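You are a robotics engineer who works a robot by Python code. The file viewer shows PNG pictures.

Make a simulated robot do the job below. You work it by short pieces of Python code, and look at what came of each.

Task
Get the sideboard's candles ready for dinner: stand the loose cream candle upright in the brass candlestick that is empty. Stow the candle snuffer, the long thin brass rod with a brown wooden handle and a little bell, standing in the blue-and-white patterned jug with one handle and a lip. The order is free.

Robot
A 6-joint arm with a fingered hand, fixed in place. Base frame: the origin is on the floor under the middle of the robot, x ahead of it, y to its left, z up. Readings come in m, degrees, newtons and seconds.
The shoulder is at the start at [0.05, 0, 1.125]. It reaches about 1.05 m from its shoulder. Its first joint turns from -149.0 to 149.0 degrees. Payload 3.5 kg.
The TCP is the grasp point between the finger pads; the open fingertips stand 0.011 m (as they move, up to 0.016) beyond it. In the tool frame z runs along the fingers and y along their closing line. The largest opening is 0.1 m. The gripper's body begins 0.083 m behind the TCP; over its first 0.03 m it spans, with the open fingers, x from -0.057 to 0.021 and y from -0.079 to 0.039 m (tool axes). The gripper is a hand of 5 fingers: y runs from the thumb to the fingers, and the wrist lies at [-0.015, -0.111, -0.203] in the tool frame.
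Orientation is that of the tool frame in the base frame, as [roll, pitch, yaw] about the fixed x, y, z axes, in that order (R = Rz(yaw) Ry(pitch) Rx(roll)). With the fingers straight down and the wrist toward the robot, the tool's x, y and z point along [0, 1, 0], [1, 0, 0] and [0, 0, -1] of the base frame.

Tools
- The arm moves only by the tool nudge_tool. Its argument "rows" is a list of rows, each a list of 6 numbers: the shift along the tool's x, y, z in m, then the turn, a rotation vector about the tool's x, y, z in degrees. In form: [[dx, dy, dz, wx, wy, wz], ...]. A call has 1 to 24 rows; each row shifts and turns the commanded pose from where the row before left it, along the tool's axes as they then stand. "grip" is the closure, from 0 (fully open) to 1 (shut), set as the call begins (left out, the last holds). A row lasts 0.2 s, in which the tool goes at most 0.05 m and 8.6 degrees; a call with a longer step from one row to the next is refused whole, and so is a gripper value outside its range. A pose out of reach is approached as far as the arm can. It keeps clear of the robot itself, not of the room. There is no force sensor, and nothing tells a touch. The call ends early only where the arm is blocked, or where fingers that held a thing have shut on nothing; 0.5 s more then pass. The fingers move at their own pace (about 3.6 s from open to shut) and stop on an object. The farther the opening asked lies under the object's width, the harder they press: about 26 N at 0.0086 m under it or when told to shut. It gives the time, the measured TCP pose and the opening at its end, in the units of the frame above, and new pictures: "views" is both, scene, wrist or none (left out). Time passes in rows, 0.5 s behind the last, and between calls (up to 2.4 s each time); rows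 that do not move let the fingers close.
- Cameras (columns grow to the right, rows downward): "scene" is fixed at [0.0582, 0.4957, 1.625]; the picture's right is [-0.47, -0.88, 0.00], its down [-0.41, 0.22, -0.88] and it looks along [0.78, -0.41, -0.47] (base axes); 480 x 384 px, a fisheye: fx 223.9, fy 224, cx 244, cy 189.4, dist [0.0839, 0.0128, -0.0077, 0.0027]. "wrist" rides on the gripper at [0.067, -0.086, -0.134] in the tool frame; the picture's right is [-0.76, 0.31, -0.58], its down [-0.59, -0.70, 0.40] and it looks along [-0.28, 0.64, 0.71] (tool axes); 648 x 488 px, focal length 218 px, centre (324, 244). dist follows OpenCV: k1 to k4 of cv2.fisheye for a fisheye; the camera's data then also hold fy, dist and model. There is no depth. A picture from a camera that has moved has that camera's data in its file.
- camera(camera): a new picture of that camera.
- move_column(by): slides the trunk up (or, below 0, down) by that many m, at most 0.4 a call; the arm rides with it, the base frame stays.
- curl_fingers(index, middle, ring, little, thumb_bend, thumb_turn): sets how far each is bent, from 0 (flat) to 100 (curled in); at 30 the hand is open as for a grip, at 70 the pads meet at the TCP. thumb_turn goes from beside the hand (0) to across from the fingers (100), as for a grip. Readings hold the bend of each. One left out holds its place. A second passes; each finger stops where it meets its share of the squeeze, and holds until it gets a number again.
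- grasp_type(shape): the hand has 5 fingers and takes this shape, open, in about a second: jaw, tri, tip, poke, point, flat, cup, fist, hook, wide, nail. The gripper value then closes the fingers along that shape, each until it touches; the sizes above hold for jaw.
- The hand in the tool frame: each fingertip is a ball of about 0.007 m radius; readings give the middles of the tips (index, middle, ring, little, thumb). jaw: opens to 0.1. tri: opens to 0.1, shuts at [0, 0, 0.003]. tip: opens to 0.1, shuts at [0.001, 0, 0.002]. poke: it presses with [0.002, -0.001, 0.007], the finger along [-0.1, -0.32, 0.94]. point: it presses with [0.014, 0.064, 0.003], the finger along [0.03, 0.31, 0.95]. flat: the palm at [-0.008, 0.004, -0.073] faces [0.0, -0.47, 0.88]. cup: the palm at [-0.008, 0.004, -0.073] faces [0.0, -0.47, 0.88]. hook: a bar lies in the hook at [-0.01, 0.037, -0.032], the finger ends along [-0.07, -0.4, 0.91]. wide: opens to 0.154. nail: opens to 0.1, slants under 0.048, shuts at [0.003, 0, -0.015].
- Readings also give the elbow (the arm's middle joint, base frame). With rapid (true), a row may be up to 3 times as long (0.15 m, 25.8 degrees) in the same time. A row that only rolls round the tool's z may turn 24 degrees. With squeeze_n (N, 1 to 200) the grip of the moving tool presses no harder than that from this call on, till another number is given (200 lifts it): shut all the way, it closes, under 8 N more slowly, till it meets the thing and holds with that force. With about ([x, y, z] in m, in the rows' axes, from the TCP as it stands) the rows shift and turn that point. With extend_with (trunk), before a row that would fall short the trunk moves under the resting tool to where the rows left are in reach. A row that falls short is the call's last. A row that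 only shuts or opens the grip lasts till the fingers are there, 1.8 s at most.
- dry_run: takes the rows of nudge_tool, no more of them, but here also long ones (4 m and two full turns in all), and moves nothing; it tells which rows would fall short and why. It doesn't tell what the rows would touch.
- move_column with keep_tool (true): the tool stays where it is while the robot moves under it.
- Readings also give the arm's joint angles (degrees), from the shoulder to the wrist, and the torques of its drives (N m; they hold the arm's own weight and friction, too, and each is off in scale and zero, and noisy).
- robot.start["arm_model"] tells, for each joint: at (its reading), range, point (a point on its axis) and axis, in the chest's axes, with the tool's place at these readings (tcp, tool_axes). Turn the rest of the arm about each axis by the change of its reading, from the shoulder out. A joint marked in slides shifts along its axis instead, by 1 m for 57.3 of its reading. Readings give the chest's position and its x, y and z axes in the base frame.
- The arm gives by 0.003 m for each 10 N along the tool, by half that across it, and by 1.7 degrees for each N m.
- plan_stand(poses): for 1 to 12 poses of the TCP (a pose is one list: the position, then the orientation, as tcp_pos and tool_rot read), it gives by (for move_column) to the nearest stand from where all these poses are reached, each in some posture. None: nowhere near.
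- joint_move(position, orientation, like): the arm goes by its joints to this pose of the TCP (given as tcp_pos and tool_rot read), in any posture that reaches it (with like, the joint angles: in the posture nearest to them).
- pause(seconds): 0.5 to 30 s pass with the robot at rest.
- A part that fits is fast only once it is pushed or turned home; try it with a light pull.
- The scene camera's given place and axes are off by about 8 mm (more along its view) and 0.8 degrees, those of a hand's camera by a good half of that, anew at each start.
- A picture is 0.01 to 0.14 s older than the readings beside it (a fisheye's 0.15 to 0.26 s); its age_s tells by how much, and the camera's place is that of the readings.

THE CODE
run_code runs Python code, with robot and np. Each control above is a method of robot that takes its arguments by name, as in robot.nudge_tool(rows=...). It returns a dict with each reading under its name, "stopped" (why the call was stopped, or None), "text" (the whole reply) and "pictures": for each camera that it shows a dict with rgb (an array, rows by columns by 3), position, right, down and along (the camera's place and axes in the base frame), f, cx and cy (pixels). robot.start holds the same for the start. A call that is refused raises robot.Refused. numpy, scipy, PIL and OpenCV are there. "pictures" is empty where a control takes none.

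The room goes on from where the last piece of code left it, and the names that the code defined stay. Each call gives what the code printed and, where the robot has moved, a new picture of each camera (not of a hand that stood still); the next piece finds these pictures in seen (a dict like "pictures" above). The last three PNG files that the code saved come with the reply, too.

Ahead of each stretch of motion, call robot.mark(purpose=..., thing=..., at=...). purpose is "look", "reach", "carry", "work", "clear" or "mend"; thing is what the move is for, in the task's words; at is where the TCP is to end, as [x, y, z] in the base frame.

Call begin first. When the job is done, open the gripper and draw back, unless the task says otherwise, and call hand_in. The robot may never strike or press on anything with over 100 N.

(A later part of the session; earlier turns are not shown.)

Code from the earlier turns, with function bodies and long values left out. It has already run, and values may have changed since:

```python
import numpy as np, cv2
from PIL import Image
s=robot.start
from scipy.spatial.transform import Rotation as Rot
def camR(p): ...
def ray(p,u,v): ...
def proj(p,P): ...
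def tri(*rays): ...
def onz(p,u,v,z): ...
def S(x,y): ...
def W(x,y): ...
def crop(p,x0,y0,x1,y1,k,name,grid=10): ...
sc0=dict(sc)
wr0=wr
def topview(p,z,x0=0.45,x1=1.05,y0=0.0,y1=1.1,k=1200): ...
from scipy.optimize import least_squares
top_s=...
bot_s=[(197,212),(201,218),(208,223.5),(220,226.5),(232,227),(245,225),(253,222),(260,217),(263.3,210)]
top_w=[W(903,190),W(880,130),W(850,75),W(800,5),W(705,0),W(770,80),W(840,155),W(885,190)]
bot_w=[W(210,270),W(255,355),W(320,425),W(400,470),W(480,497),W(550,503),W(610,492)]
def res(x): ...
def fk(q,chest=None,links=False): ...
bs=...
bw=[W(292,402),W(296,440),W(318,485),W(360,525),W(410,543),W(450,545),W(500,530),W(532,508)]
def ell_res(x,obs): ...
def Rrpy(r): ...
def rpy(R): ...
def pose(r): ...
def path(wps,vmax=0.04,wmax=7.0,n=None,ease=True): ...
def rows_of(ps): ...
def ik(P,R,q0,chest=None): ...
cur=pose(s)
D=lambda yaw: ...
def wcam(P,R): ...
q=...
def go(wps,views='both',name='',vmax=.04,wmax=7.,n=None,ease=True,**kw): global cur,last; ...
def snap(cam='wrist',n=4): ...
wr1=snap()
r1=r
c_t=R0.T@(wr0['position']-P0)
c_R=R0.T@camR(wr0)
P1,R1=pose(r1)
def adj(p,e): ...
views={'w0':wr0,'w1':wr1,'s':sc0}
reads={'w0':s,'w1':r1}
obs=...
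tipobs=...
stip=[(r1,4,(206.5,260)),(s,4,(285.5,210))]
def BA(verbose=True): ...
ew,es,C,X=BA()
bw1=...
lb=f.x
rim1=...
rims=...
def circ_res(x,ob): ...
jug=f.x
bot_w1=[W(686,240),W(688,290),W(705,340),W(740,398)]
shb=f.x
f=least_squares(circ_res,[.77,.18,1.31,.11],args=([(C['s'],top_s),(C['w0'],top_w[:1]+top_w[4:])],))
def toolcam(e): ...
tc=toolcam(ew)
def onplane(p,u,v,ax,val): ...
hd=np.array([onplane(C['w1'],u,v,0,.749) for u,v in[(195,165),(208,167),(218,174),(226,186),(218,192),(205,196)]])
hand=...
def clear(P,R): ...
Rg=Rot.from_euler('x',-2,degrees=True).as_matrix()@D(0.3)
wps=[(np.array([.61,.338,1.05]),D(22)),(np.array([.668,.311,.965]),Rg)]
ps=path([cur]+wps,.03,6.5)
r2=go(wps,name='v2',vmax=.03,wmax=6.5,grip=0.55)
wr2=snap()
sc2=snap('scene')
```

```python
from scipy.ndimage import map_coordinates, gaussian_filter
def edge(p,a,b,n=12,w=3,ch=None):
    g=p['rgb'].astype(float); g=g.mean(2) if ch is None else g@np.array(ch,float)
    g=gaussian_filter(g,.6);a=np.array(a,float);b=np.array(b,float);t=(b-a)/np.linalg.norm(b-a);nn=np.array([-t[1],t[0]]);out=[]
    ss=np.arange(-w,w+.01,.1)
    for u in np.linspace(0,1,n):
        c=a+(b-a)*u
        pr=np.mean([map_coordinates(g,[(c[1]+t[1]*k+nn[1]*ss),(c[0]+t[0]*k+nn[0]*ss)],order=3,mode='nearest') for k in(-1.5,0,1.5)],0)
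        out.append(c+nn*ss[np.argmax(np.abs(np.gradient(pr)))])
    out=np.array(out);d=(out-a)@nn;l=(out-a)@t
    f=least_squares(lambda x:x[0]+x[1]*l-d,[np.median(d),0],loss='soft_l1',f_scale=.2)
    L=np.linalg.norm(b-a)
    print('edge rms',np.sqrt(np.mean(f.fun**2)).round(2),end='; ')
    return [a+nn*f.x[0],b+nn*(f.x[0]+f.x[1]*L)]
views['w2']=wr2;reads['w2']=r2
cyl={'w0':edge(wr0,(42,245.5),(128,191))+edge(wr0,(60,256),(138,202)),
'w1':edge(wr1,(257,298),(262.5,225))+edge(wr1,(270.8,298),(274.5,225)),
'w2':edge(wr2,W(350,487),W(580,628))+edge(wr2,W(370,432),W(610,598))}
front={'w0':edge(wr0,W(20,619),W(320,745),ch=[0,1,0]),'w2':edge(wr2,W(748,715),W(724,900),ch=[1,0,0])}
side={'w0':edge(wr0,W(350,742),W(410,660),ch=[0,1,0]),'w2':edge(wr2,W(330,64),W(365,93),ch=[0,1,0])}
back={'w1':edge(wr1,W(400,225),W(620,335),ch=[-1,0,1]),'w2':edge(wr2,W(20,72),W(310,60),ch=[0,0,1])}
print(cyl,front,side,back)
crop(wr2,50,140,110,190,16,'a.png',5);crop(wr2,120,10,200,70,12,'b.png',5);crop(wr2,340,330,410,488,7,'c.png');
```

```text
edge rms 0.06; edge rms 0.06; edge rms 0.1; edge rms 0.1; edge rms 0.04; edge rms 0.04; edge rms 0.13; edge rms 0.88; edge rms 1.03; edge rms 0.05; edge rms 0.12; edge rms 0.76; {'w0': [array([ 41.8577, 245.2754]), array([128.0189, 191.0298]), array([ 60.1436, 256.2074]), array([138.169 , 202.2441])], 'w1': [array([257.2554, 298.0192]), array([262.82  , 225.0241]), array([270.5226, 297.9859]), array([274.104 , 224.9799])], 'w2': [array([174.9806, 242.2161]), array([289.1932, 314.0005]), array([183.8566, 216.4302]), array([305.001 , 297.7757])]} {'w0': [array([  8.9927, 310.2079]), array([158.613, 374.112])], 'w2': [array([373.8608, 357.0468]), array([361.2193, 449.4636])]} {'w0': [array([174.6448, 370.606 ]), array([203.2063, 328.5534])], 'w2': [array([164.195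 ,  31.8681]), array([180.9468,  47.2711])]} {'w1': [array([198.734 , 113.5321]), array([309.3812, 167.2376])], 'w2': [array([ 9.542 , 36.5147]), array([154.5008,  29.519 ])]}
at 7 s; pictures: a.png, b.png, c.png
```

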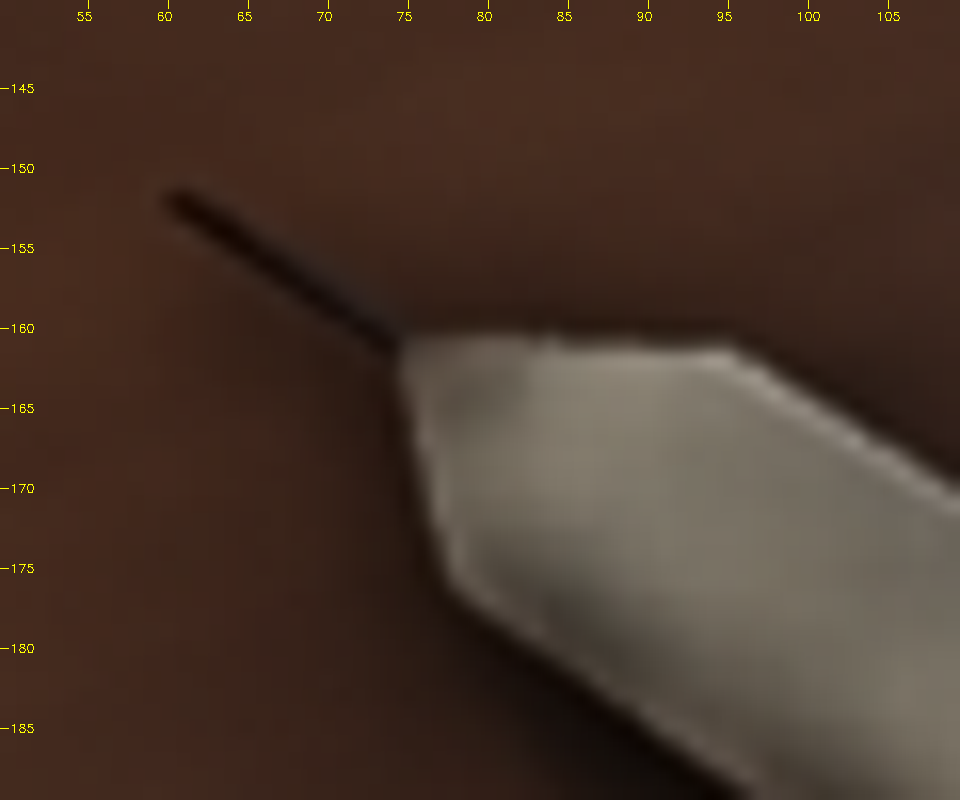

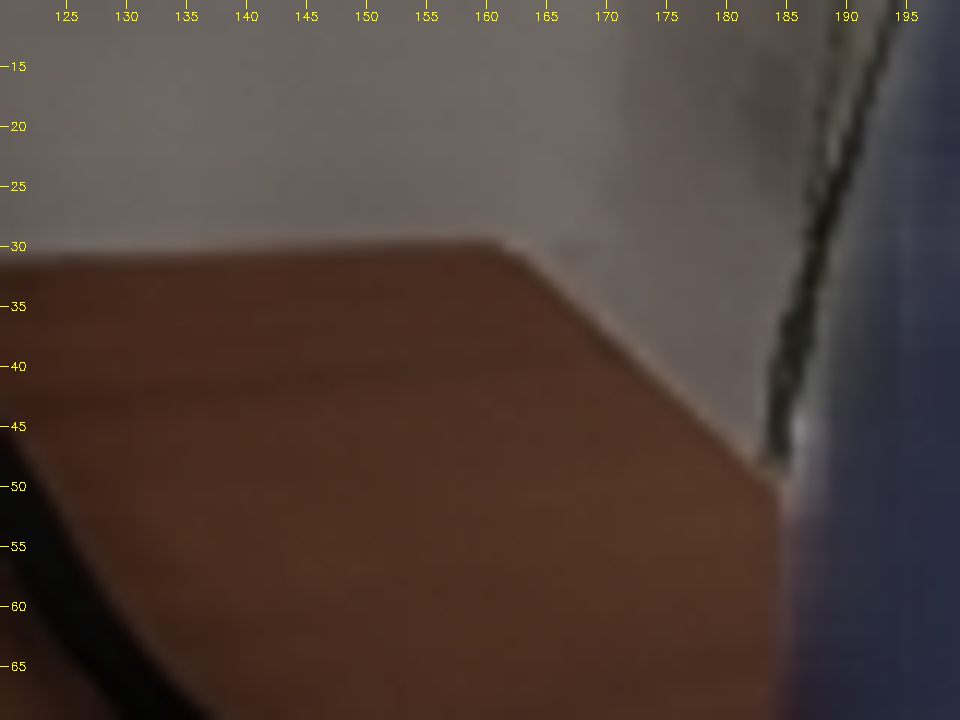

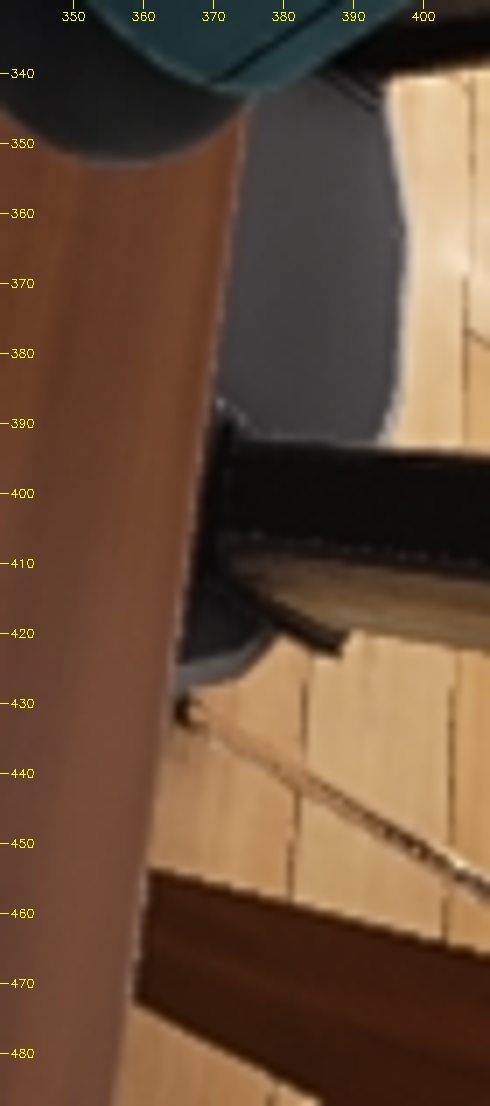

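```python
obs['ctip']['w2']=(74.3,161.2)
front['w2']=[(374.4,350),(358.6,470)]; front['w1']=[(20,360.3),(120,355.6)]
back['w2']=[(120,31.1),(158,29.4)]
def linedist(p,uv,A,t):
    o,d=ray(p,*uv);n=np.cross(d,t);return abs((o-A)@n)/np.linalg.norm(n)
def extra(c,X,e):
    # e: candle radius, front x, slope, back x, side y
    t=X['ctip']-X['cbase'];t/=np.linalg.norm(t);z=X['cbase'][2]-e[0]
    r=[(X['ctip'][2]-X['cbase'][2])/.0004,(X['corner'][2]-z)/.002]
    for v,pts in cyl.items(): r+=[(linedist(c[v],uv,X['cbase'],t)-e[0])/.0004 for uv in pts]
    for v,pts in front.items():
        for uv in pts: P=onz(c[v],*uv,z);r.append((P[0]-e[1]-e[2]*P[1])/.001)
    for v,pts in back.items():
        for uv in pts: P=onz(c[v],*uv,z);r.append((P[0]-e[3]-e[2]*P[1])/.0015)
    for v,pts in side.items():
        for uv in pts: P=onz(c[v],*uv,z);r.append((P[1]-e[4]+e[2]*P[0])/.002)
    return r
E0=[.012,.527,0,.98,.075]
def BA(verbose=True):
    names=list(obs);X0=[tri(*[ray(views[v],*uv) for v,uv in obs[n].items()])[0] for n in names]
    wv=[v for v in views if v!='s']
    def cams(x):
        c={'s':adj(views['s'],x[6:12])}
        for i,v in enumerate(wv): c[v]=adj(adj(views[v],x[12+6*i:18+6*i]),x[:6])
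        return c
    o=12+6*len(wv);oe=o+3*len(names)
    def res(x):
        c=cams(x);r=[x[:3]/.003,x[3:6]/.006,x[6:9]/np.array([.005,.005,.01]),x[9:12]/.01]
        for i in range(len(wv)): r+=[x[12+6*i:15+6*i]/.0005,x[15+6*i:18+6*i]/.0015]
        X={n:x[o+3*i:o+3*i+3] for i,n in enumerate(names)}
        for n in names:
            for v,uv in obs[n].items(): r.append((proj(c[v],X[n])[0]-uv)/.6)
        for v,k,uv in tipobs:
            P,R=pose(reads[v]);r.append((proj(c[v],P+R@np.array(reads[v]['fingertips'][k]))[0]-uv)/1.2)
        for rd,k,uv in stip:
            P,R=pose(rd);r.append((proj(c['s'],P+R@np.array(rd['fingertips'][k]))[0]-uv)/1.0)
        r.append(extra(c,X,x[oe:]))
        return np.concatenate(r)
    f=least_squares(res,np.r_[np.zeros(o),np.ravel(X0),E0],x_scale=.003,loss='soft_l1',f_scale=2)
    sd=np.sqrt(np.diag(np.linalg.inv(f.jac.T@f.jac)));c=cams(f.x);X={n:f.x[o+3*i:o+3*i+3] for i,n in enumerate(names)}
    print('cost',f.cost,'wrist',f.x[:6],'sd',sd[:6],'\nscene',f.x[6:12],'\nextra',f.x[oe:],sd[oe:])
    if verbose:
        for i,n in enumerate(names): print(n,X[n],sd[o+3*i:o+3*i+3],{v:tuple((proj(c[v],X[n])[0]-uv).round(1).tolist()) for v,uv in obs[n].items()})
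    return f.x[:6],f.x[6:12],c,X,f.x[oe:]
ew,es,C,X,E=BA()
zt=X['cbase'][2]-E[0];print('table',zt)
bw2=[W(372,100),W(372,200),W(388,275),W(425,355),W(480,415),W(540,443),W(610,449),W(680,432),W(750,392),W(810,325),W(834,250),W(822,175),W(790,110)]
f=least_squares(ell_res,lb,args=([(C['s'],bs),(C['w0'],bw),(C['w1'],bw1),(C['w2'],bw2)],));print('lamp base',f.x,np.abs(f.fun).max());lb=f.x
print(clear(np.array([.682,.307,.899]),Rg))
print(proj(C['w2'],hd))
```

```text
cost 9.66441292791642 wrist [ 0.0002  0.0035  0.0003 -0.0074  0.0056 -0.0041] sd [0.0008 0.0008 0.0015 0.0033 0.0025 0.003 ] 
scene [ 0.0016 -0.0019 -0.0017 -0.0082  0.014  -0.0061] 
extra [ 0.0111  0.5239 -0.0042  0.9825  0.072 ] [0.0001 0.0014 0.0039 0.002  0.0031]
cbase [0.59   0.3043 0.8945] [0.0009 0.0009 0.0012] {'w0': (0.2, 0.3), 'w1': (-0.2, -0.0), 's': (0.0, 0.1)}
ctip [0.8643 0.3051 0.8944] [0.0011 0.0011 0.0013] {'w1': (0.4, 0.4), 's': (0.2, 0.6), 'w2': (-0.0, -0.2)}
lip [0.7524 0.6006 1.0026] [0.006  0.0038 0.0064] {'w1': (0.0, -0.0), 's': (0.0, 0.1)}
sock [0.8872 0.5438 1.0141] [0.0146 0.0038 0.0097] {'w1': (-0.0, 0.0), 's': (0.0, -0.0)}
knob [0.8864 0.5431 0.9462] [0.0022 0.0016 0.0023] {'w0': (-0.2, 0.3), 's': (-0.1, -0.1), 'w1': (0.1, -0.3)}
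mirror [0.9514 0.3189 0.9514] [0.0339 0.0095 0.0242] {'w1': (0.0, -0.1), 's': (0.2, 0.2)}
corner [0.5261 0.0735 0.8829] [0.0013 0.0013 0.0022] {'w0': (-0.0, 0.0), 's': (-0.1, -0.3)}
belltop [0.5625 0.5234 0.9233] [0.0014 0.0017 0.0053] {'w1': (0.0, 0.0), 's': (-0.3, -0.0)}
jspot [0.8085 0.5218 0.9938] [0.0018 0.0014 0.0019] {'w1': (-0.1, 0.4), 's': (0.1, 0.1), 'w0': (0.2, -0.4)}
table 0.8834015868023021
lamp base [0.7599 0.1717 0.976  0.1067 0.1085] 0.009605348815640707
{'lampbase': 0.005, 'handle': 0.017, 'shade': 0.083, 'jug': 0.036}
[[-236.3411  674.4687]
 [-107.2078  538.4081]
 [   4.7907  433.9673]
 [  82.8852  368.0698]
 [  73.6577  387.6709]
 [  45.6377  425.9733]]
at 7 s; pictures: none, as the robot has not moved
```

```python
cur=(cur[0]+np.array([.0013,-.0012,-.001]),cur[1])
Rg=Rot.from_euler('x',-1.5,degrees=True).as_matrix()@D(0.2)
Pg=np.array([.681,.3046,.8965])
robot.mark(purpose='reach',thing='loose cream candle',at=Pg.tolist())
r3=go([(np.array([.678,.3056,.925]),Rg),(Pg,Rg)],name='v3',vmax=.018)
wr3=snap()
Image.fromarray(wr3['rgb']).resize((1296,976),Image.LANCZOS).save('a.png')
crop(wr3,250,200,420,380,6,'b.png');
print(proj(adj(wr3,ew),[X['ctip'],X['cbase']]))
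```

```text
stopped None t 8.8 pos [0.6815 0.3055 0.8978] err [0.0005 0.0009 0.0013] rot err [-0.2  -0.21  0.2 ] open 0.0451
q [-34.4, 87.9, 0.0, 15.2, -33.0, -108.5, 119.1] tq [0.03, 17.65, -0.85, -0.23, -0.24, -0.09, -0.07] chest [-0.0007, 0.0014, 1.1244]
bend [52.0, 52.0, 52.0, 53.0, 52.0, 100.0] tips [[0.0061, 0.0292, 0.0039], [-0.0107, 0.0299, 0.0038], [-0.0271, 0.0299, 0.0014], [-0.0435, 0.0316, -0.0115], [0.0004, -0.029, 0.002]]
[[ 58.8182  96.3917]
 [395.6125 335.6367]]
at 9 s; pictures: scene, wrist, a.png, b.png
```

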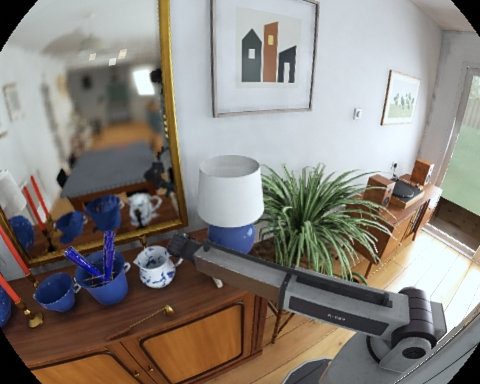

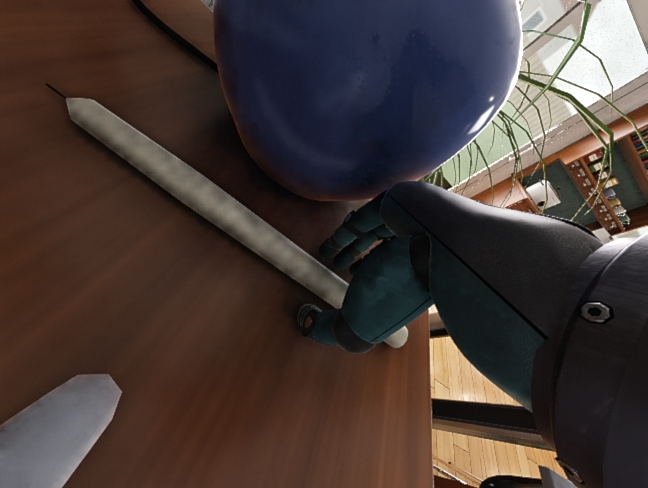

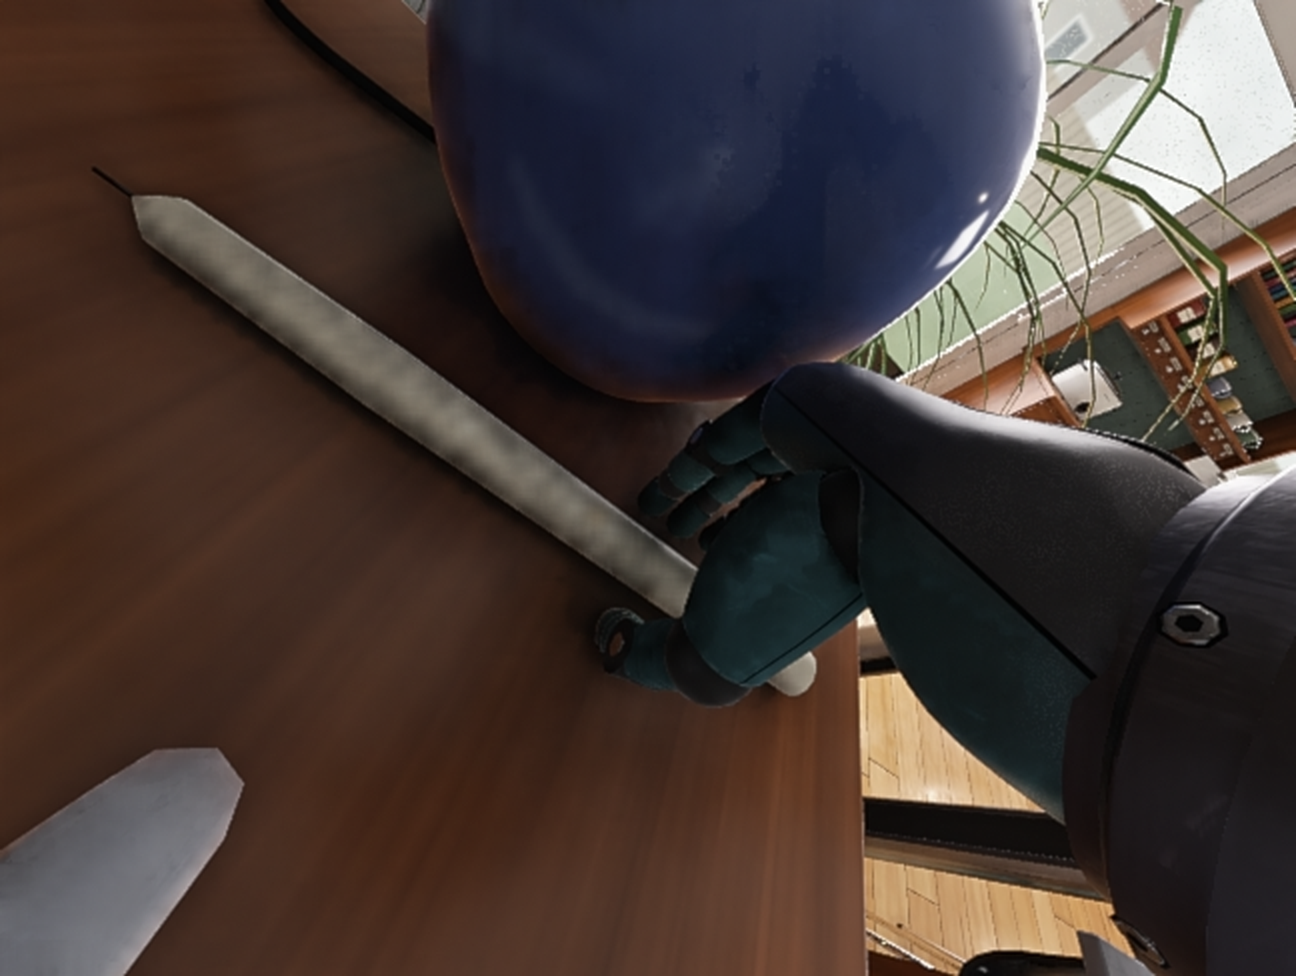

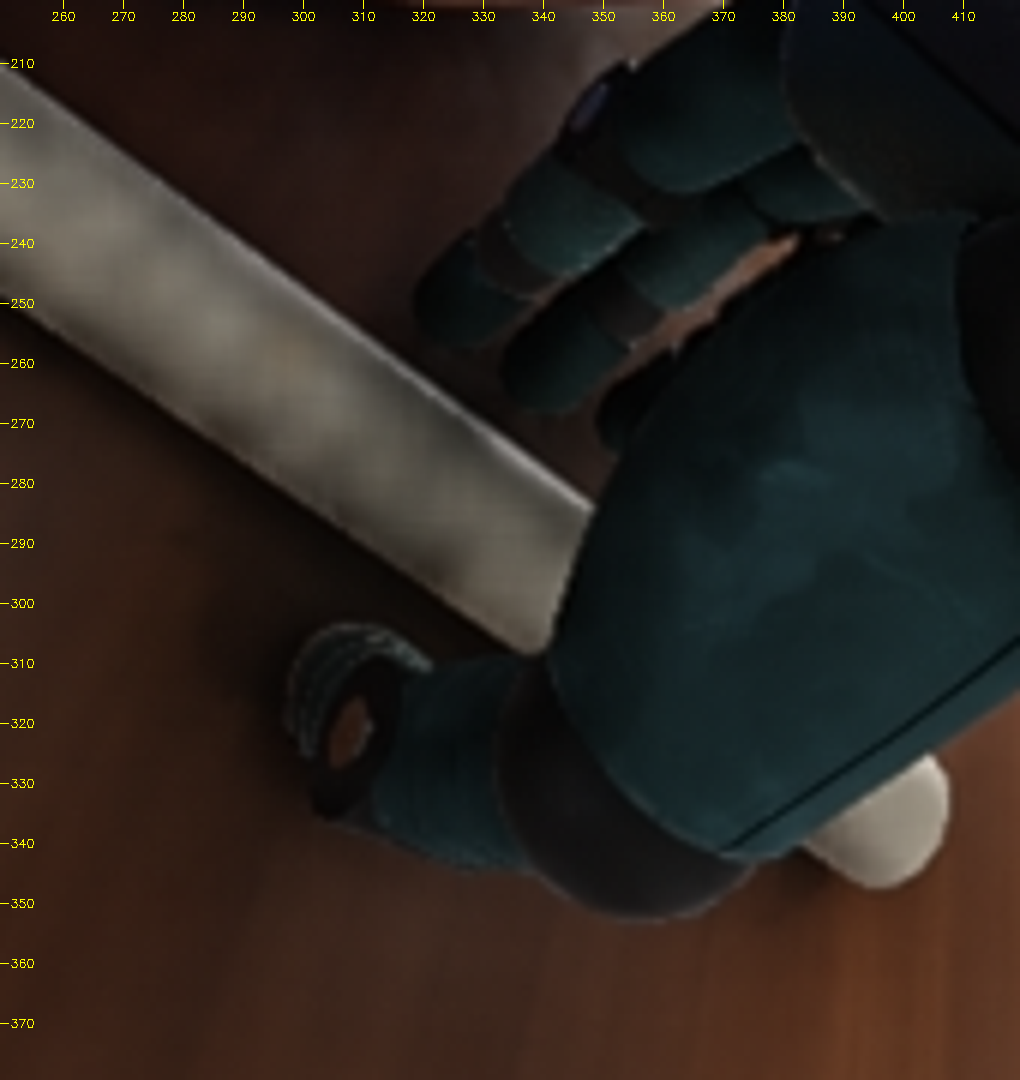

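```python
P3,R3=pose(r3);P2,R2=pose(r2)
for P,R,w in((P2,R2,wr2),(P3,R3,wr3),(P3,R3,r3['pictures']['wrist']),(P3,R3,seen['wrist'])): print(R.T@(w['position']-P),np.degrees(Rot.from_matrix(c_R.T@R.T@camR(w)).as_rotvec()))
print(fk(r3['joint angles'],np.array(r3['chest position']))[0],fk(r2['joint angles'],np.array(r2['chest position']))[0],P2)
c3=adj(wr3,ew)
e3=edge(wr3,W(330,375),W(670,610))+edge(wr3,W(360,320),W(685,562));print(e3)
t=X['ctip']-X['cbase'];t/=np.linalg.norm(t)
print([linedist(c3,uv,X['cbase'],t) for uv in e3])
print(onz(c3,429.5,350,zt),onz(c3,430.5,480,zt), onz(c3,65.7,97.3,.8944))
print(proj(adj(wr2,ew),[X['ctip']]))
# rotation check from far features between w2 and w3
sift=cv2.SIFT_create()
def match(a,b):
    ka,da=sift.detectAndCompute(cv2.cvtColor(a['rgb'],cv2.COLOR_RGB2GRAY),None);kb,db=sift.detectAndCompute(cv2.cvtColor(b['rgb'],cv2.COLOR_RGB2GRAY),None)
    return [(ka[m.queryIdx].pt,kb[m.trainIdx].pt) for m,n in cv2.BFMatcher().knnMatch(da,db,k=2) if m.distance<.7*n.distance]
ms=[m for m in match(wr2,wr3) if np.hypot(*np.subtract(*m))>2]
for a,b in ms[::4]:
    P,_=tri(ray(C['w2'],*a),ray(c3,*b));print(np.round(a),np.round(b),P.round(2),(proj(c3,P)[0]-b).round(1))
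crop(wr3,35,70,110,130,14,'a.png',5);
```

```text
[ 0.0664 -0.0857 -0.1347] [-0.0143 -0.0738  0.0854]
[ 0.0651 -0.0833 -0.1333] [-0.1407 -0.2528  0.1202]
[ 0.0651 -0.0833 -0.1333] [-0.1407 -0.2528  0.1202]
[ 0.0651 -0.0833 -0.1333] [-0.1407 -0.2528  0.1202]
[0.6809 0.3052 0.8974] [0.6693 0.3087 0.9644] [0.6697 0.3098 0.964 ]
edge rms 0.23; edge rms 0.32; [array([163.1054, 189.0177]), array([333.2461, 306.3141]), array([180.469 , 158.1987]), array([342.8713, 279.3299])]
[np.float64(0.009195855358602074), np.float64(0.009661074379045235), np.float64(0.012382853249675436), np.float64(0.012259983860283579)]
[0.5234 0.2863 0.8834] [0.5259 0.3863 0.8834] [0.863  0.303  0.8944]
[[ 73.6992 160.9613]]
[ 31. 480.] [521. 210.] [0.74 0.41 1.03] [-128.8 -142.1]
[105. 350.] [121. 392.] [0.74 0.4  0.99] [-19.9   9.7]
[156. 213.] [230. 212.] [0.75 0.37 1.01] [ -5.7 -87.1]
[392. 180.] [320. 310.] [0.76 0.43 1.1 ] [-42.1 -26. ]
[422. 470.] [443. 478.] [-0.33  0.33  0.37] [-0.  -0.1]
[453.  89.] [579.  44.] [0.67 0.18 1.08] [  4.2 -24.1]
[477. 197.] [480. 197.] [1.44 1.43 1.25] [-8.6  1.9]
[489.  43.] [569.  61.] [0.68 0.21 1.09] [ 64.5 -80.4]
[505. 395.] [512. 399.] [-1.14 -0.2   0.38] [ 5.2 -1.2]
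[513. 201.] [526. 196.] [-1.21 -2.09  0.88] [-0.1 -0.2]
[529. 433.] [539. 437.] [-3.24 -0.48 -0.2 ] [ 0.8 -1.3]
[546. 476.] [521. 210.] [0.73 0.4  1.06] [-590.6   81. ]
[566. 175.] [581. 170.] [-1.42 -2.36  1.32] [-0.1 -0.2]
[572. 185.] [587. 180.] [-1.57 -2.38  1.33] [-0.1 -0.1]
[592. 189.] [609. 184.] [-1.45 -2.06  1.39] [-0.1 -0.2]
[621. 114.] [480. 191.] [0.84 0.56 1.05] [-5.4 -7.9]
[633. 107.] [480. 191.] [0.84 0.55 1.05] [-5.7 -8.3]
at 9 s; pictures: a.png
```

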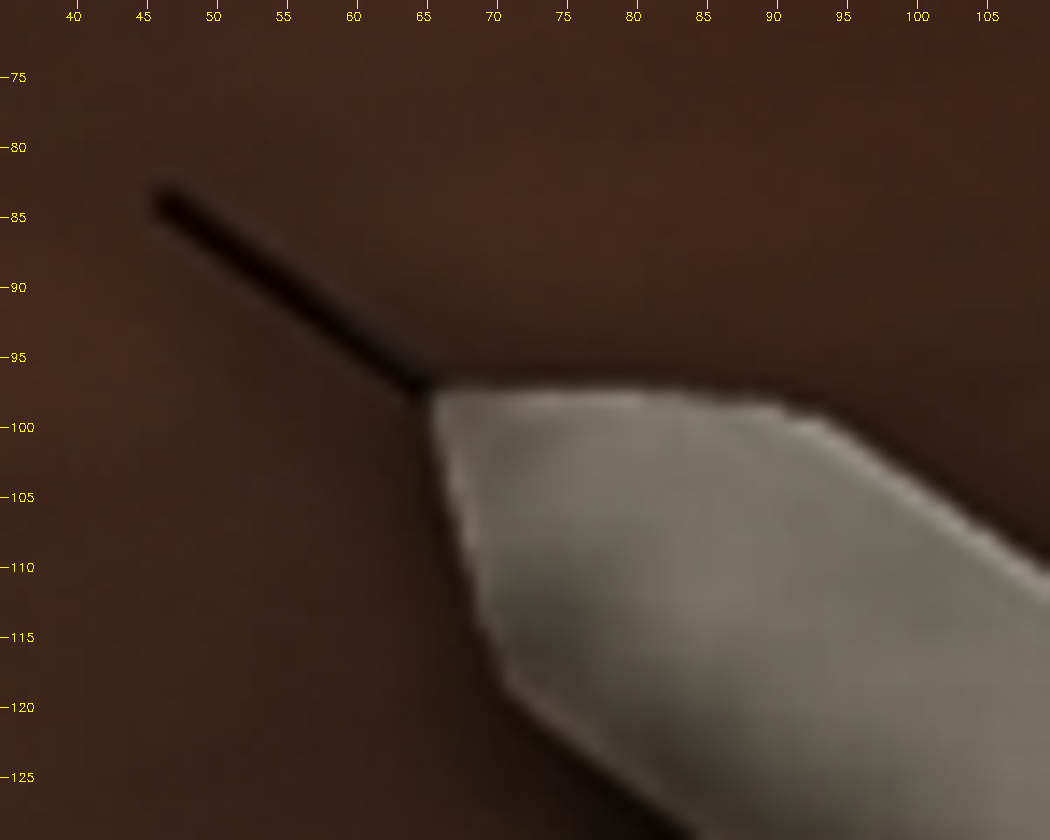

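```python
robot.mark(purpose='reach',thing='loose cream candle',at=[.681,.3046,.8972])
d=cur[1].T@np.array([0,0,.0007])
r4=robot.nudge_tool(rows=[[*map(float,d),0,0,0],[0]*6],grip=1.0,squeeze_n=20,views='both');cur=(cur[0]+np.array([0,0,.0007]),cur[1])
print(r4['text'])
wr4=snap()
crop(wr4,250,200,420,380,6,'b.png');
```

```text
t: 11.1
tcp_pos: [0.6797, 0.3049, 0.8981]
tool_rot: [178.3, -0.2, 0.4]
opening: 0.0097
shape: jaw
bend: [66.0, 67.0, 69.0, 70.0, 62.0, 100.0]
fingertips: [[0.007, 0.0121, 0.0029], [-0.0113, 0.0104, 0.0045], [-0.0271, 0.0096, 0.0005], [-0.0429, 0.0081, -0.0115], [0.0016, -0.0167, 0.0024]]
joint angles: [-34.4, 87.9, 0.0, 15.2, -33.1, -108.6, 119.1]
joint torques: [0.22, 18.27, -0.84, 0.47, -0.34, 0.08, 0.05]
elbow: [0.5834, 0.3679, 1.1003]
joints allow a turn about the tool's z of: [10.0, -240.0]
trunk travel left (down, up): [-0.62, 0.09]
chest position: [-0.0007, 0.0015, 1.1243]
chest axes: [[1.0, 0.0, 0.0007], [0.0, 1.0, -0.0014], [-0.0007, 0.0014, 1.0]]
at 11 s; pictures: scene, wrist, b.png
```

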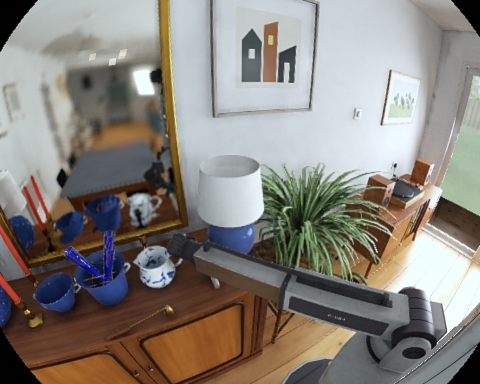

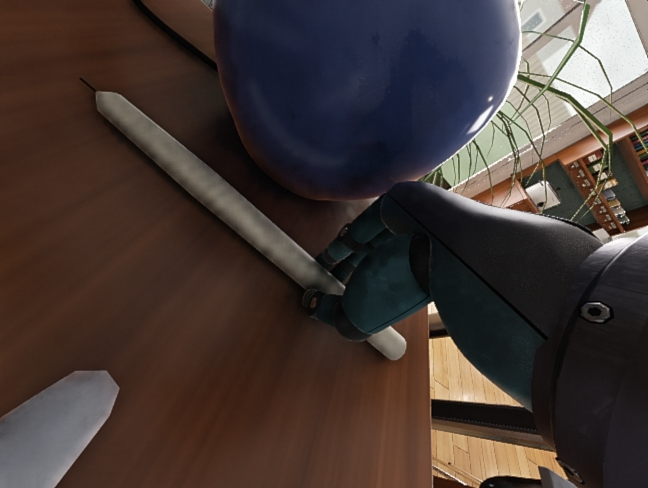

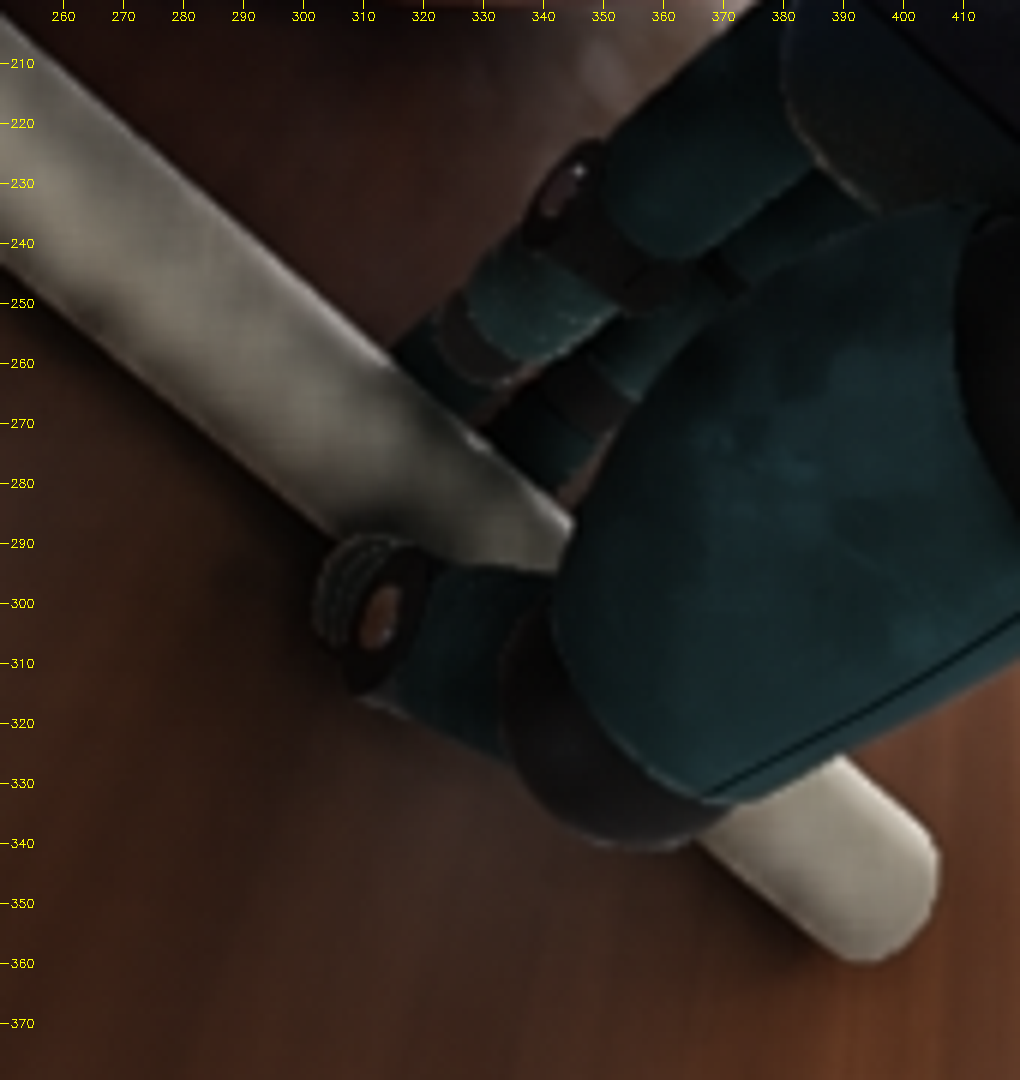

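```python
allr=[(s,wr0),(r1,wr1),(r2,wr2),(r3,wr3),(r4,wr4)]
def mount():
    T=np.mean([pose(r)[1].T@(w['position']-pose(r)[0]) for r,w in allr]+[np.array([.067,-.086,-.134])]*8,0)
    R=Rot.from_matrix([pose(r)[1].T@camR(w) for r,w in allr]).mean().as_matrix();return T,R
mT,mR=mount();print(mT)
def fkr(r):
    CA0=np.array(s['chest axes']).T;CA=np.array(r['chest axes']).T
    P,R=fk(r['joint angles'],np.zeros(3));M=CA@CA0.T
    return np.array(r['chest position'])+M@P,Rot.from_matrix(M@R).as_matrix()
for r,w in allr:
    P,R=pose(r);Pf,Rf=fkr(r);Rc=camR(w)@mR.T;Pc=w['position']-Rc@mT
    print('tcp-fk',(P-Pf)*1e3,np.degrees(Rot.from_matrix(R@Rf.T).as_rotvec()).round(2),'cam-fk',((Pc-Pf)*1e3).round(1),np.degrees(Rot.from_matrix(Rc@Rf.T).as_rotvec()).round(2))
def best(r,w):
    P,R=pose(r);Pf,Rf=fkr(r);Rc=camR(w)@mR.T;Pc=w['position']-Rc@mT
    return (P+Pf+Pc)/3,Rot.from_matrix([R,Rf,Rc]).mean().as_matrix()
def mk(w,P,R):
    c=dict(w);c['position']=P+R@mT;c['right'],c['down'],c['along']=(R@mR).T;return c
def addview(n,r,w):
    P,R=best(r,w);views[n]=mk(w,P,R);rr=dict(r);rr['tcp_pos']=P;rr['tool_rot']=rpy(R);reads[n]=rr
for i in range(4): addview('w%d'%i,*allr[i])
obs['ctip']['w3']=(65.2,97.6);cyl['w3']=e3
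def arc(p,c,a0,a1,r0,r1,n=9):
    g=gaussian_filter(p['rgb'].astype(float)@np.array([0,.3,.7]),.6);out=[]
    for a in np.radians(np.linspace(a0,a1,n)):
        ss=np.arange(r0,r1,.1);pr=map_coordinates(g,[c[1]+ss*np.sin(a),c[0]+ss*np.cos(a)],order=3)
        k=ss[np.argmin(np.gradient(pr))];out.append((c[0]+k*np.cos(a),c[1]+k*np.sin(a)))
    return out
arc3=arc(wr3,(396.5,335.5),-20,95,6,17)
def endres(p,pts,A,t,rad):
    r=[]
    for uv in pts:
        o,d=ray(p,*uv);Q=o+d*((A-o)@t)/(d@t);r.append(np.linalg.norm(Q-A)-rad)
    return np.array(r)
extra0=extra
def extra(c,X,e):
    t=X['ctip']-X['cbase'];t/=np.linalg.norm(t)
    return extra0(c,X,e)+list(endres(c['w3'],arc3[::2],X['cbase'],t,e[0])/.0007)
ew,es,C,X,E=BA();zt=X['cbase'][2]-E[0];cL=np.linalg.norm(X['ctip']-X['cbase']);cr=E[0];print(zt,cL)
tc=adj(mk(wr0,np.zeros(3),np.eye(3)),ew)
crop(wr4,70,65,145,125,14,'a.png',5);
```

```text
[ 0.0669 -0.0857 -0.134 ]
tcp-fk [-1.6056  1.9649 -0.0755] [ 0.06  0.08 -0.02] cam-fk [-1.9  2.5  0.6] [-0.07  0.01 -0.01]
tcp-fk [-0.85    0.657  -0.0464] [ 0.05 -0.09 -0.06] cam-fk [-0.1  2.1 -0.2] [ 0.05 -0.14  0.02]
tcp-fk [0.4092 1.1897 0.0008] [ 0.03 -0.07  0.11] cam-fk [-0.2  1.1  0.8] [-0.01 -0.05  0.09]
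tcp-fk [0.5773 0.4377 0.6667] [-0.21 -0.1  -0.02] cam-fk [-1.1 -1.6 -0.3] [-0.06 -0.19 -0.07]
tcp-fk [-1.079   0.2105  0.8027] [-0.08 -0.11  0.03] cam-fk [-1.6  0.   0.1] [-0.06 -0.15  0.01]
cost 11.255438032377256 wrist [-0.0007  0.0031 -0.0002 -0.0063  0.0061 -0.0047] sd [0.0007 0.0008 0.0014 0.0032 0.0023 0.0029] 
scene [ 0.0017 -0.0017 -0.0013 -0.0077  0.0137 -0.0064] 
extra [ 0.011   0.5249 -0.0052  0.983   0.0715] [0.0001 0.0014 0.0039 0.0019 0.0031]
cbase [0.5903 0.304  0.8947] [0.0009 0.0009 0.001 ] {'w0': (-0.0, 0.4), 'w1': (-0.2, 0.1), 's': (0.1, 0.1)}
ctip [0.8649 0.3051 0.8947] [0.0011 0.001  0.0011] {'w1': (0.4, 0.3), 's': (0.2, 0.5), 'w2': (-0.0, -0.2), 'w3': (0.1, -0.2)}
lip [0.7526 0.6005 1.0026] [0.006  0.0038 0.0064] {'w1': (0.0, -0.0), 's': (0.0, 0.1)}
sock [0.8874 0.5438 1.0141] [0.0147 0.0038 0.0097] {'w1': (-0.0, 0.0), 's': (0.0, -0.0)}
knob [0.8864 0.543  0.9464] [0.0021 0.0016 0.0021] {'w0': (-0.2, 0.4), 's': (-0.0, -0.1), 'w1': (0.1, -0.3)}
mirror [0.9519 0.3189 0.9515] [0.0338 0.0095 0.0241] {'w1': (0.0, -0.1), 's': (0.2, 0.2)}
corner [0.5269 0.0734 0.8831] [0.0012 0.0013 0.0022] {'w0': (-0.0, 0.1), 's': (-0.1, -0.3)}
belltop [0.5628 0.5232 0.9232] [0.0014 0.0016 0.0053] {'w1': (0.1, 0.0), 's': (-0.3, -0.0)}
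jspot [0.8087 0.5217 0.9939] [0.0017 0.0013 0.0017] {'w1': (-0.1, 0.4), 's': (0.1, 0.1), 'w0': (0.2, -0.4)}
0.8836525307910847 0.27459157646947796
at 11 s; pictures: a.png
```

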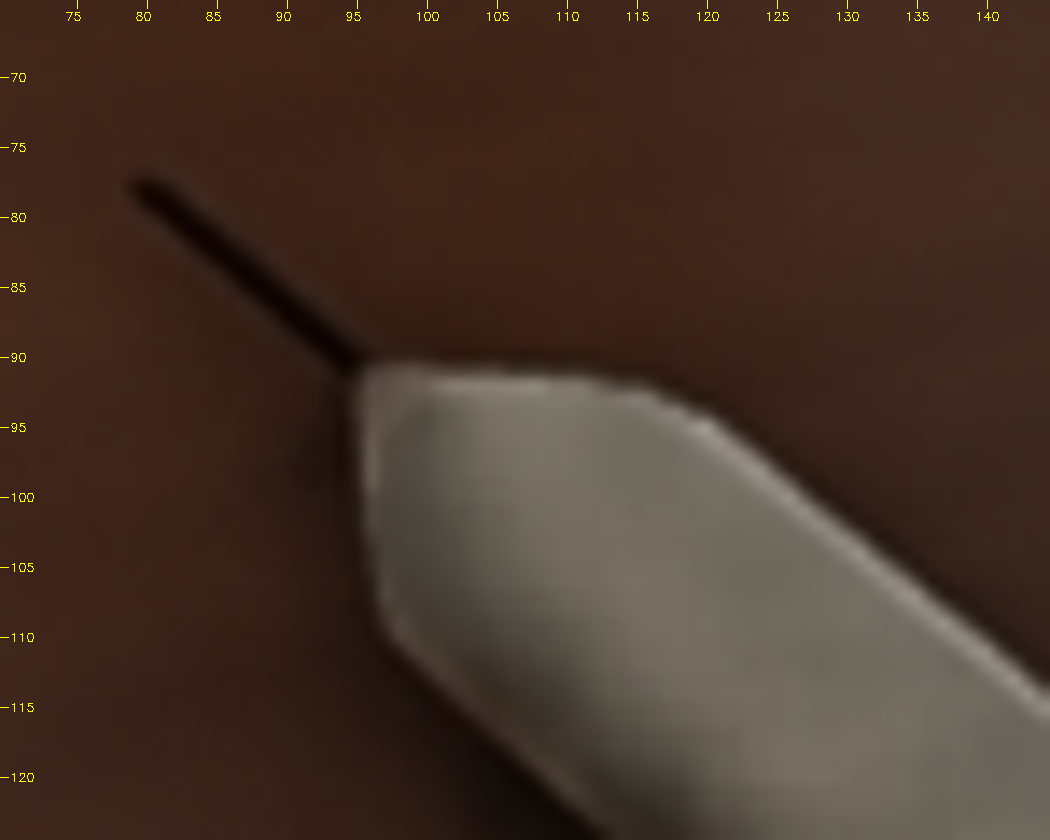

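```python
def sil(c,A,t,sv,rad):
    Q=A+t*sv;v=np.array(c['position'])-Q;v-=t*(v@t);D_=np.linalg.norm(v);v/=D_;n=np.cross(t,v);k=rad/D_
    return [Q+rad*(k*v+sg*np.sqrt(1-k*k)*n) for sg in(1,-1)]
def cedges(c,img,A,t,svs,radf,w=5):
    g=gaussian_filter(img.astype(float),(.6,.6,0));out=[];ss=np.arange(-w,w+.01,.1)
    for sv in svs:
        for k in(0,1):
            a=proj(c,sil(c,A,t,sv,radf(sv))[k])[0];b=proj(c,sil(c,A,t,sv+.002,radf(sv+.002))[k])[0];tt=(b-a)/np.linalg.norm(b-a);nn=np.array([-tt[1],tt[0]])
            G=0
            for ch in range(3):
                pr=np.mean([map_coordinates(g[...,ch],[a[1]+tt[1]*j+nn[1]*ss,a[0]+tt[0]*j+nn[0]*ss],order=1) for j in(-2,-1,0,1,2)],0);G=G+gaussian_filter(pr,4,order=1)**2
            out.append((sv,a+nn*ss[np.argmax(G)]))
    return out
svs=np.r_[.004,.008,np.arange(.11,.256,.012)]
tW=(X['ctip']-X['cbase'])/cL
for v,w in(('w2',wr2),('w3',wr3)):
    ee=cedges(C[v],w['rgb'],X['cbase'],tW,svs[2:],lambda s_:np.interp(s_,[.18,.26],[.011,.008]))
    prof=np.array([linedist(C[v],uv,X['cbase'],tW) for _,uv in ee]).reshape(-1,2).mean(1);print(prof*1e3)
radf=lambda s_:np.interp(s_,svs[2:],np.where(svs[2:]<.17,np.median(prof[:5]),prof))
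def inhand(w,tip,base,show=True):
    o,d=ray(tc,*base);A=o+d*(-.091-o[0])/d[0];o,d=ray(tc,*tip);T=o+d*(.183-o[0])/d[0];t=(T-A)/np.linalg.norm(T-A)
    for it,ww in enumerate((6,3)):
        ee=cedges(tc,w['rgb'],A,t,np.r_[.005,.01,.015,.02,svs[2:]],radf,ww)
        ar=arc(w,proj(tc,A)[0],-15,95,6,15)
        def res(x):
            t=np.array([1,x[3],x[4]]);t/=np.linalg.norm(t)
            return np.r_[[(linedist(tc,uv,x[:3],t)-radf(sv))/.0002 for sv,uv in ee],endres(tc,ar,x[:3],t,cr)/.0006,(proj(tc,x[:3]+t*cL)[0]-tip)/.5]
        f=least_squares(res,np.r_[A,t[1:]/t[0]],loss='cauchy',f_scale=2,x_scale=[.001]*3+[.01]*2);A=f.x[:3];t=np.array([1,*f.x[3:]]);t/=np.linalg.norm(t)
    print('base',A,'dir',t,'at x=0',A-t*A[0]/t[0],'cost',round(f.cost,1),'sd',np.sqrt(np.diag(np.linalg.inv(f.jac.T@f.jac))))
    return A,t
cA,ct=inhand(wr4,(94.7,90.7),(395,347))
P4,R4=best(r4,wr4);print(P4+R4@cA,P4+R4@(cA+ct*cL))
```

```text
[11.0478 10.9557 10.9565 10.9572 11.0026 11.0026 10.9276 10.9274 10.6714
 10.1709  9.6695  9.1718  8.6373]
[10.9633 11.0014 10.9662 10.967  10.9691 10.9356 10.9276 10.9247 10.651
 10.1856  9.6609  9.1098  8.5644]
base [-0.0884 -0.012   0.0006] dir [0.994  0.1087 0.0131] at x=0 [ 0.     -0.0023  0.0017] cost 2.6 sd [0.0009 0.0004 0.0008 0.0039 0.0057]
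[0.5914 0.3161 0.8964] [0.8646 0.2881 0.8945]
at 11 s; pictures: none, as the robot has not moved
```

```python
sock=onplane(C['w1'],140.5,47.5,0,X['knob'][0]);print('sock',sock)
so=[(125.7,41),(127,46),(132,51),(140,55.3),(149,57.6),(154,56.3),(155.2,53),(152,47.5),(146,42.5),(139,39.3)]
si=[(129.2,42.7),(131,46),(136,50.3),(143,53.5),(149,54.7),(152,53),(150,49),(145,44.7),(139,41.7),(133,40.7)]
for pts in(so,si):
    f=least_squares(lambda x:circ_res([x[0],x[1],sock[2],x[2]],[(C['w1'],pts)]),[.886,.543,.015]);print(f.x,np.abs(f.fun).max())
o,d=ray(C['w1'],144,77.7);k=(np.hypot(*(sock[:2]-o[:2]))-.0155)/np.hypot(*d[:2]);print('cup lower edge',o+d*k)
f=least_squares(circ_res,jug,args=([(C['w1'],rim1),(C['s'],rims),(C['w0'],[(10,4),(25,14),(40,28),(48,42),(47,54),(38,61),(20,64.5),(2,65)])],));print('jug rim',f.x);jug=f.x
hd=np.array([onplane(C['w1'],u,v,0,jug[0]) for u,v in[(195,165),(208,167),(218,174),(226,186),(218,192),(205,196)]]);print(hd)
wT=np.array([-.015,-.111,-.203]);aT=np.array([0,.6,.8])
for uv in(W(1296,465),W(1240,476),W(1200,484),W(1150,945),W(1185,975)): print('flange r',linedist(tc,uv,wT,aT))
# arm silhouettes
for r,pts in((r1,[(183,224),(192,205),(200,201.5),(213,203),(208,243),(222,216),(230,260),(245,226),(231,263),(252,223),(282,290)]),(r2,[(161,234),(170,220.5),(166,243),(190,254),(183,226),(193,261),(200,233),(230,279),(260,292)])):
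    P,R=pose(r);wc=P+R@wT;sh=np.array([.05,0,1.124]);a=(wc-sh)/np.linalg.norm(wc-sh);print('wrist px',proj(C['s'],wc))
    for uv in pts:
        o,d=ray(C['s'],*uv);Q,_=tri((o,d),(wc,a));print(uv,'from axis',round(linedist(C['s'],uv,wc,a),3),'along',round((Q-wc)@a,3),'from wrist',round(np.linalg.norm(np.cross(wc-o,d)),3))
def Rup(az,t):
    u=t/np.linalg.norm(t);h=-wT-u*(-wT@u);h/=np.linalg.norm(h);H=np.array([np.cos(np.radians(az)),np.sin(np.radians(az)),0]);Z=np.array([0,0,1.])
    return np.array([Z,H,np.cross(Z,H)]).T@np.array([u,h,np.cross(u,h)])
for az in(15,25,33,40,45,50,55):
    R=Rup(az,ct);P=sock+np.array([0,0,-.028])-R@cA;wc=P+R@wT
    qq=ik(P,R,[-33,85,0,17,-90,-10,170]);a=(wc-sh)[:2];a/=np.linalg.norm(a);v=shb[:2]-sh[:2]
    print(az,'tcp',P,'wrist',wc,qq.round(0),'arm-lamp',round(abs(a[0]*v[1]-a[1]*v[0])-shb[3],3))
```

```text
sock [0.8864 0.5435 1.0148]
[0.8865 0.5433 0.0157] 0.0010510425453768846
[0.8866 0.5431 0.0109] 0.0007151726222285604
cup lower edge [0.8723 0.5363 0.9851]
jug rim [0.7505 0.5195 1.0032 0.0654]
[[0.7505 0.4508 0.9879]
 [0.7505 0.4356 0.9934]
 [0.7505 0.4212 0.9869]
 [0.7505 0.4052 0.9671]
 [0.7505 0.4121 0.9462]
 [0.7505 0.4271 0.9251]]
flange r 0.02833691285310102
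flange r 0.026857888152428337
flange r 0.025628975004974602
flange r 0.027160785284340228
flange r 0.027302459804363854
wrist px [[201.1865 220.0111]]
(183, 224) from axis 0.028 along 0.032 from wrist 0.041
(192, 205) from axis 0.02 along 0.035 from wrist 0.039
(200, 201.5) from axis 0.035 along 0.022 from wrist 0.041
(213, 203) from axis 0.046 along -0.006 from wrist 0.046
(208, 243) from axis 0.037 along -0.038 from wrist 0.053
(222, 216) from axis 0.03 along -0.037 from wrist 0.047
(230, 260) from axis 0.047 along -0.098 from wrist 0.109
(245, 226) from axis 0.034 along -0.093 from wrist 0.099
(231, 263) from axis 0.052 along -0.103 from wrist 0.115
(252, 223) from axis 0.047 along -0.103 from wrist 0.113
(282, 290) from axis 0.054 along -0.229 from wrist 0.227
wrist px [[173.7579 232.5982]]
(161, 234) from axis 0.023 along 0.044 from wrist 0.042
(170, 220.5) from axis 0.031 along 0.034 from wrist 0.042
(166, 243) from axis 0.042 along 0.008 from wrist 0.042
(190, 254) from axis 0.039 along -0.089 from wrist 0.088
(183, 226) from axis 0.032 along -0.023 from wrist 0.037
(193, 261) from axis 0.054 along -0.11 from wrist 0.112
(200, 233) from axis 0.033 along -0.09 from wrist 0.087
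(230, 279) from axis 0.055 along -0.238 from wrist 0.235
(260, 292) from axis 0.055 along -0.33 from wrist 0.331
15 tcp [0.8867 0.5406 1.0759] wrist [0.6646 0.4811 1.0462] [ -38.   84.    0.   17. -107.  -33.  193.] arm-lamp 0.167
25 tcp [0.8872 0.5407 1.0759] wrist [0.6788 0.4435 1.0462] [ -35.   84.    0.   17. -118.  -21.  203.] arm-lamp 0.133
33 tcp [0.8876 0.5409 1.0759] wrist [0.6948 0.4156 1.0462] [ -33.   84.    0.   17. -140.  -13.  225.] arm-lamp 0.105
40 tcp [0.8879 0.541  1.0759] wrist [0.7118 0.3932 1.0462] [ -31.   84.    0.   17. -183.  -10.  268.] arm-lamp 0.079
45 tcp [0.8881 0.5412 1.0759] wrist [0.7255 0.3786 1.0462] [-29.  84.   0.  17. -35.  12. 120.] arm-lamp 0.061
50 tcp [0.8883 0.5413 1.0759] wrist [0.7405 0.3652 1.0462] [-28.  84.   0.  18. -53.  17. 139.] arm-lamp 0.044
55 tcp [0.8885 0.5415 1.0759] wrist [0.7566 0.3531 1.0462] [-27.  84.   0.  18. -64.  22. 149.] arm-lamp 0.028
at 11 s; pictures: none, as the robot has not moved
```

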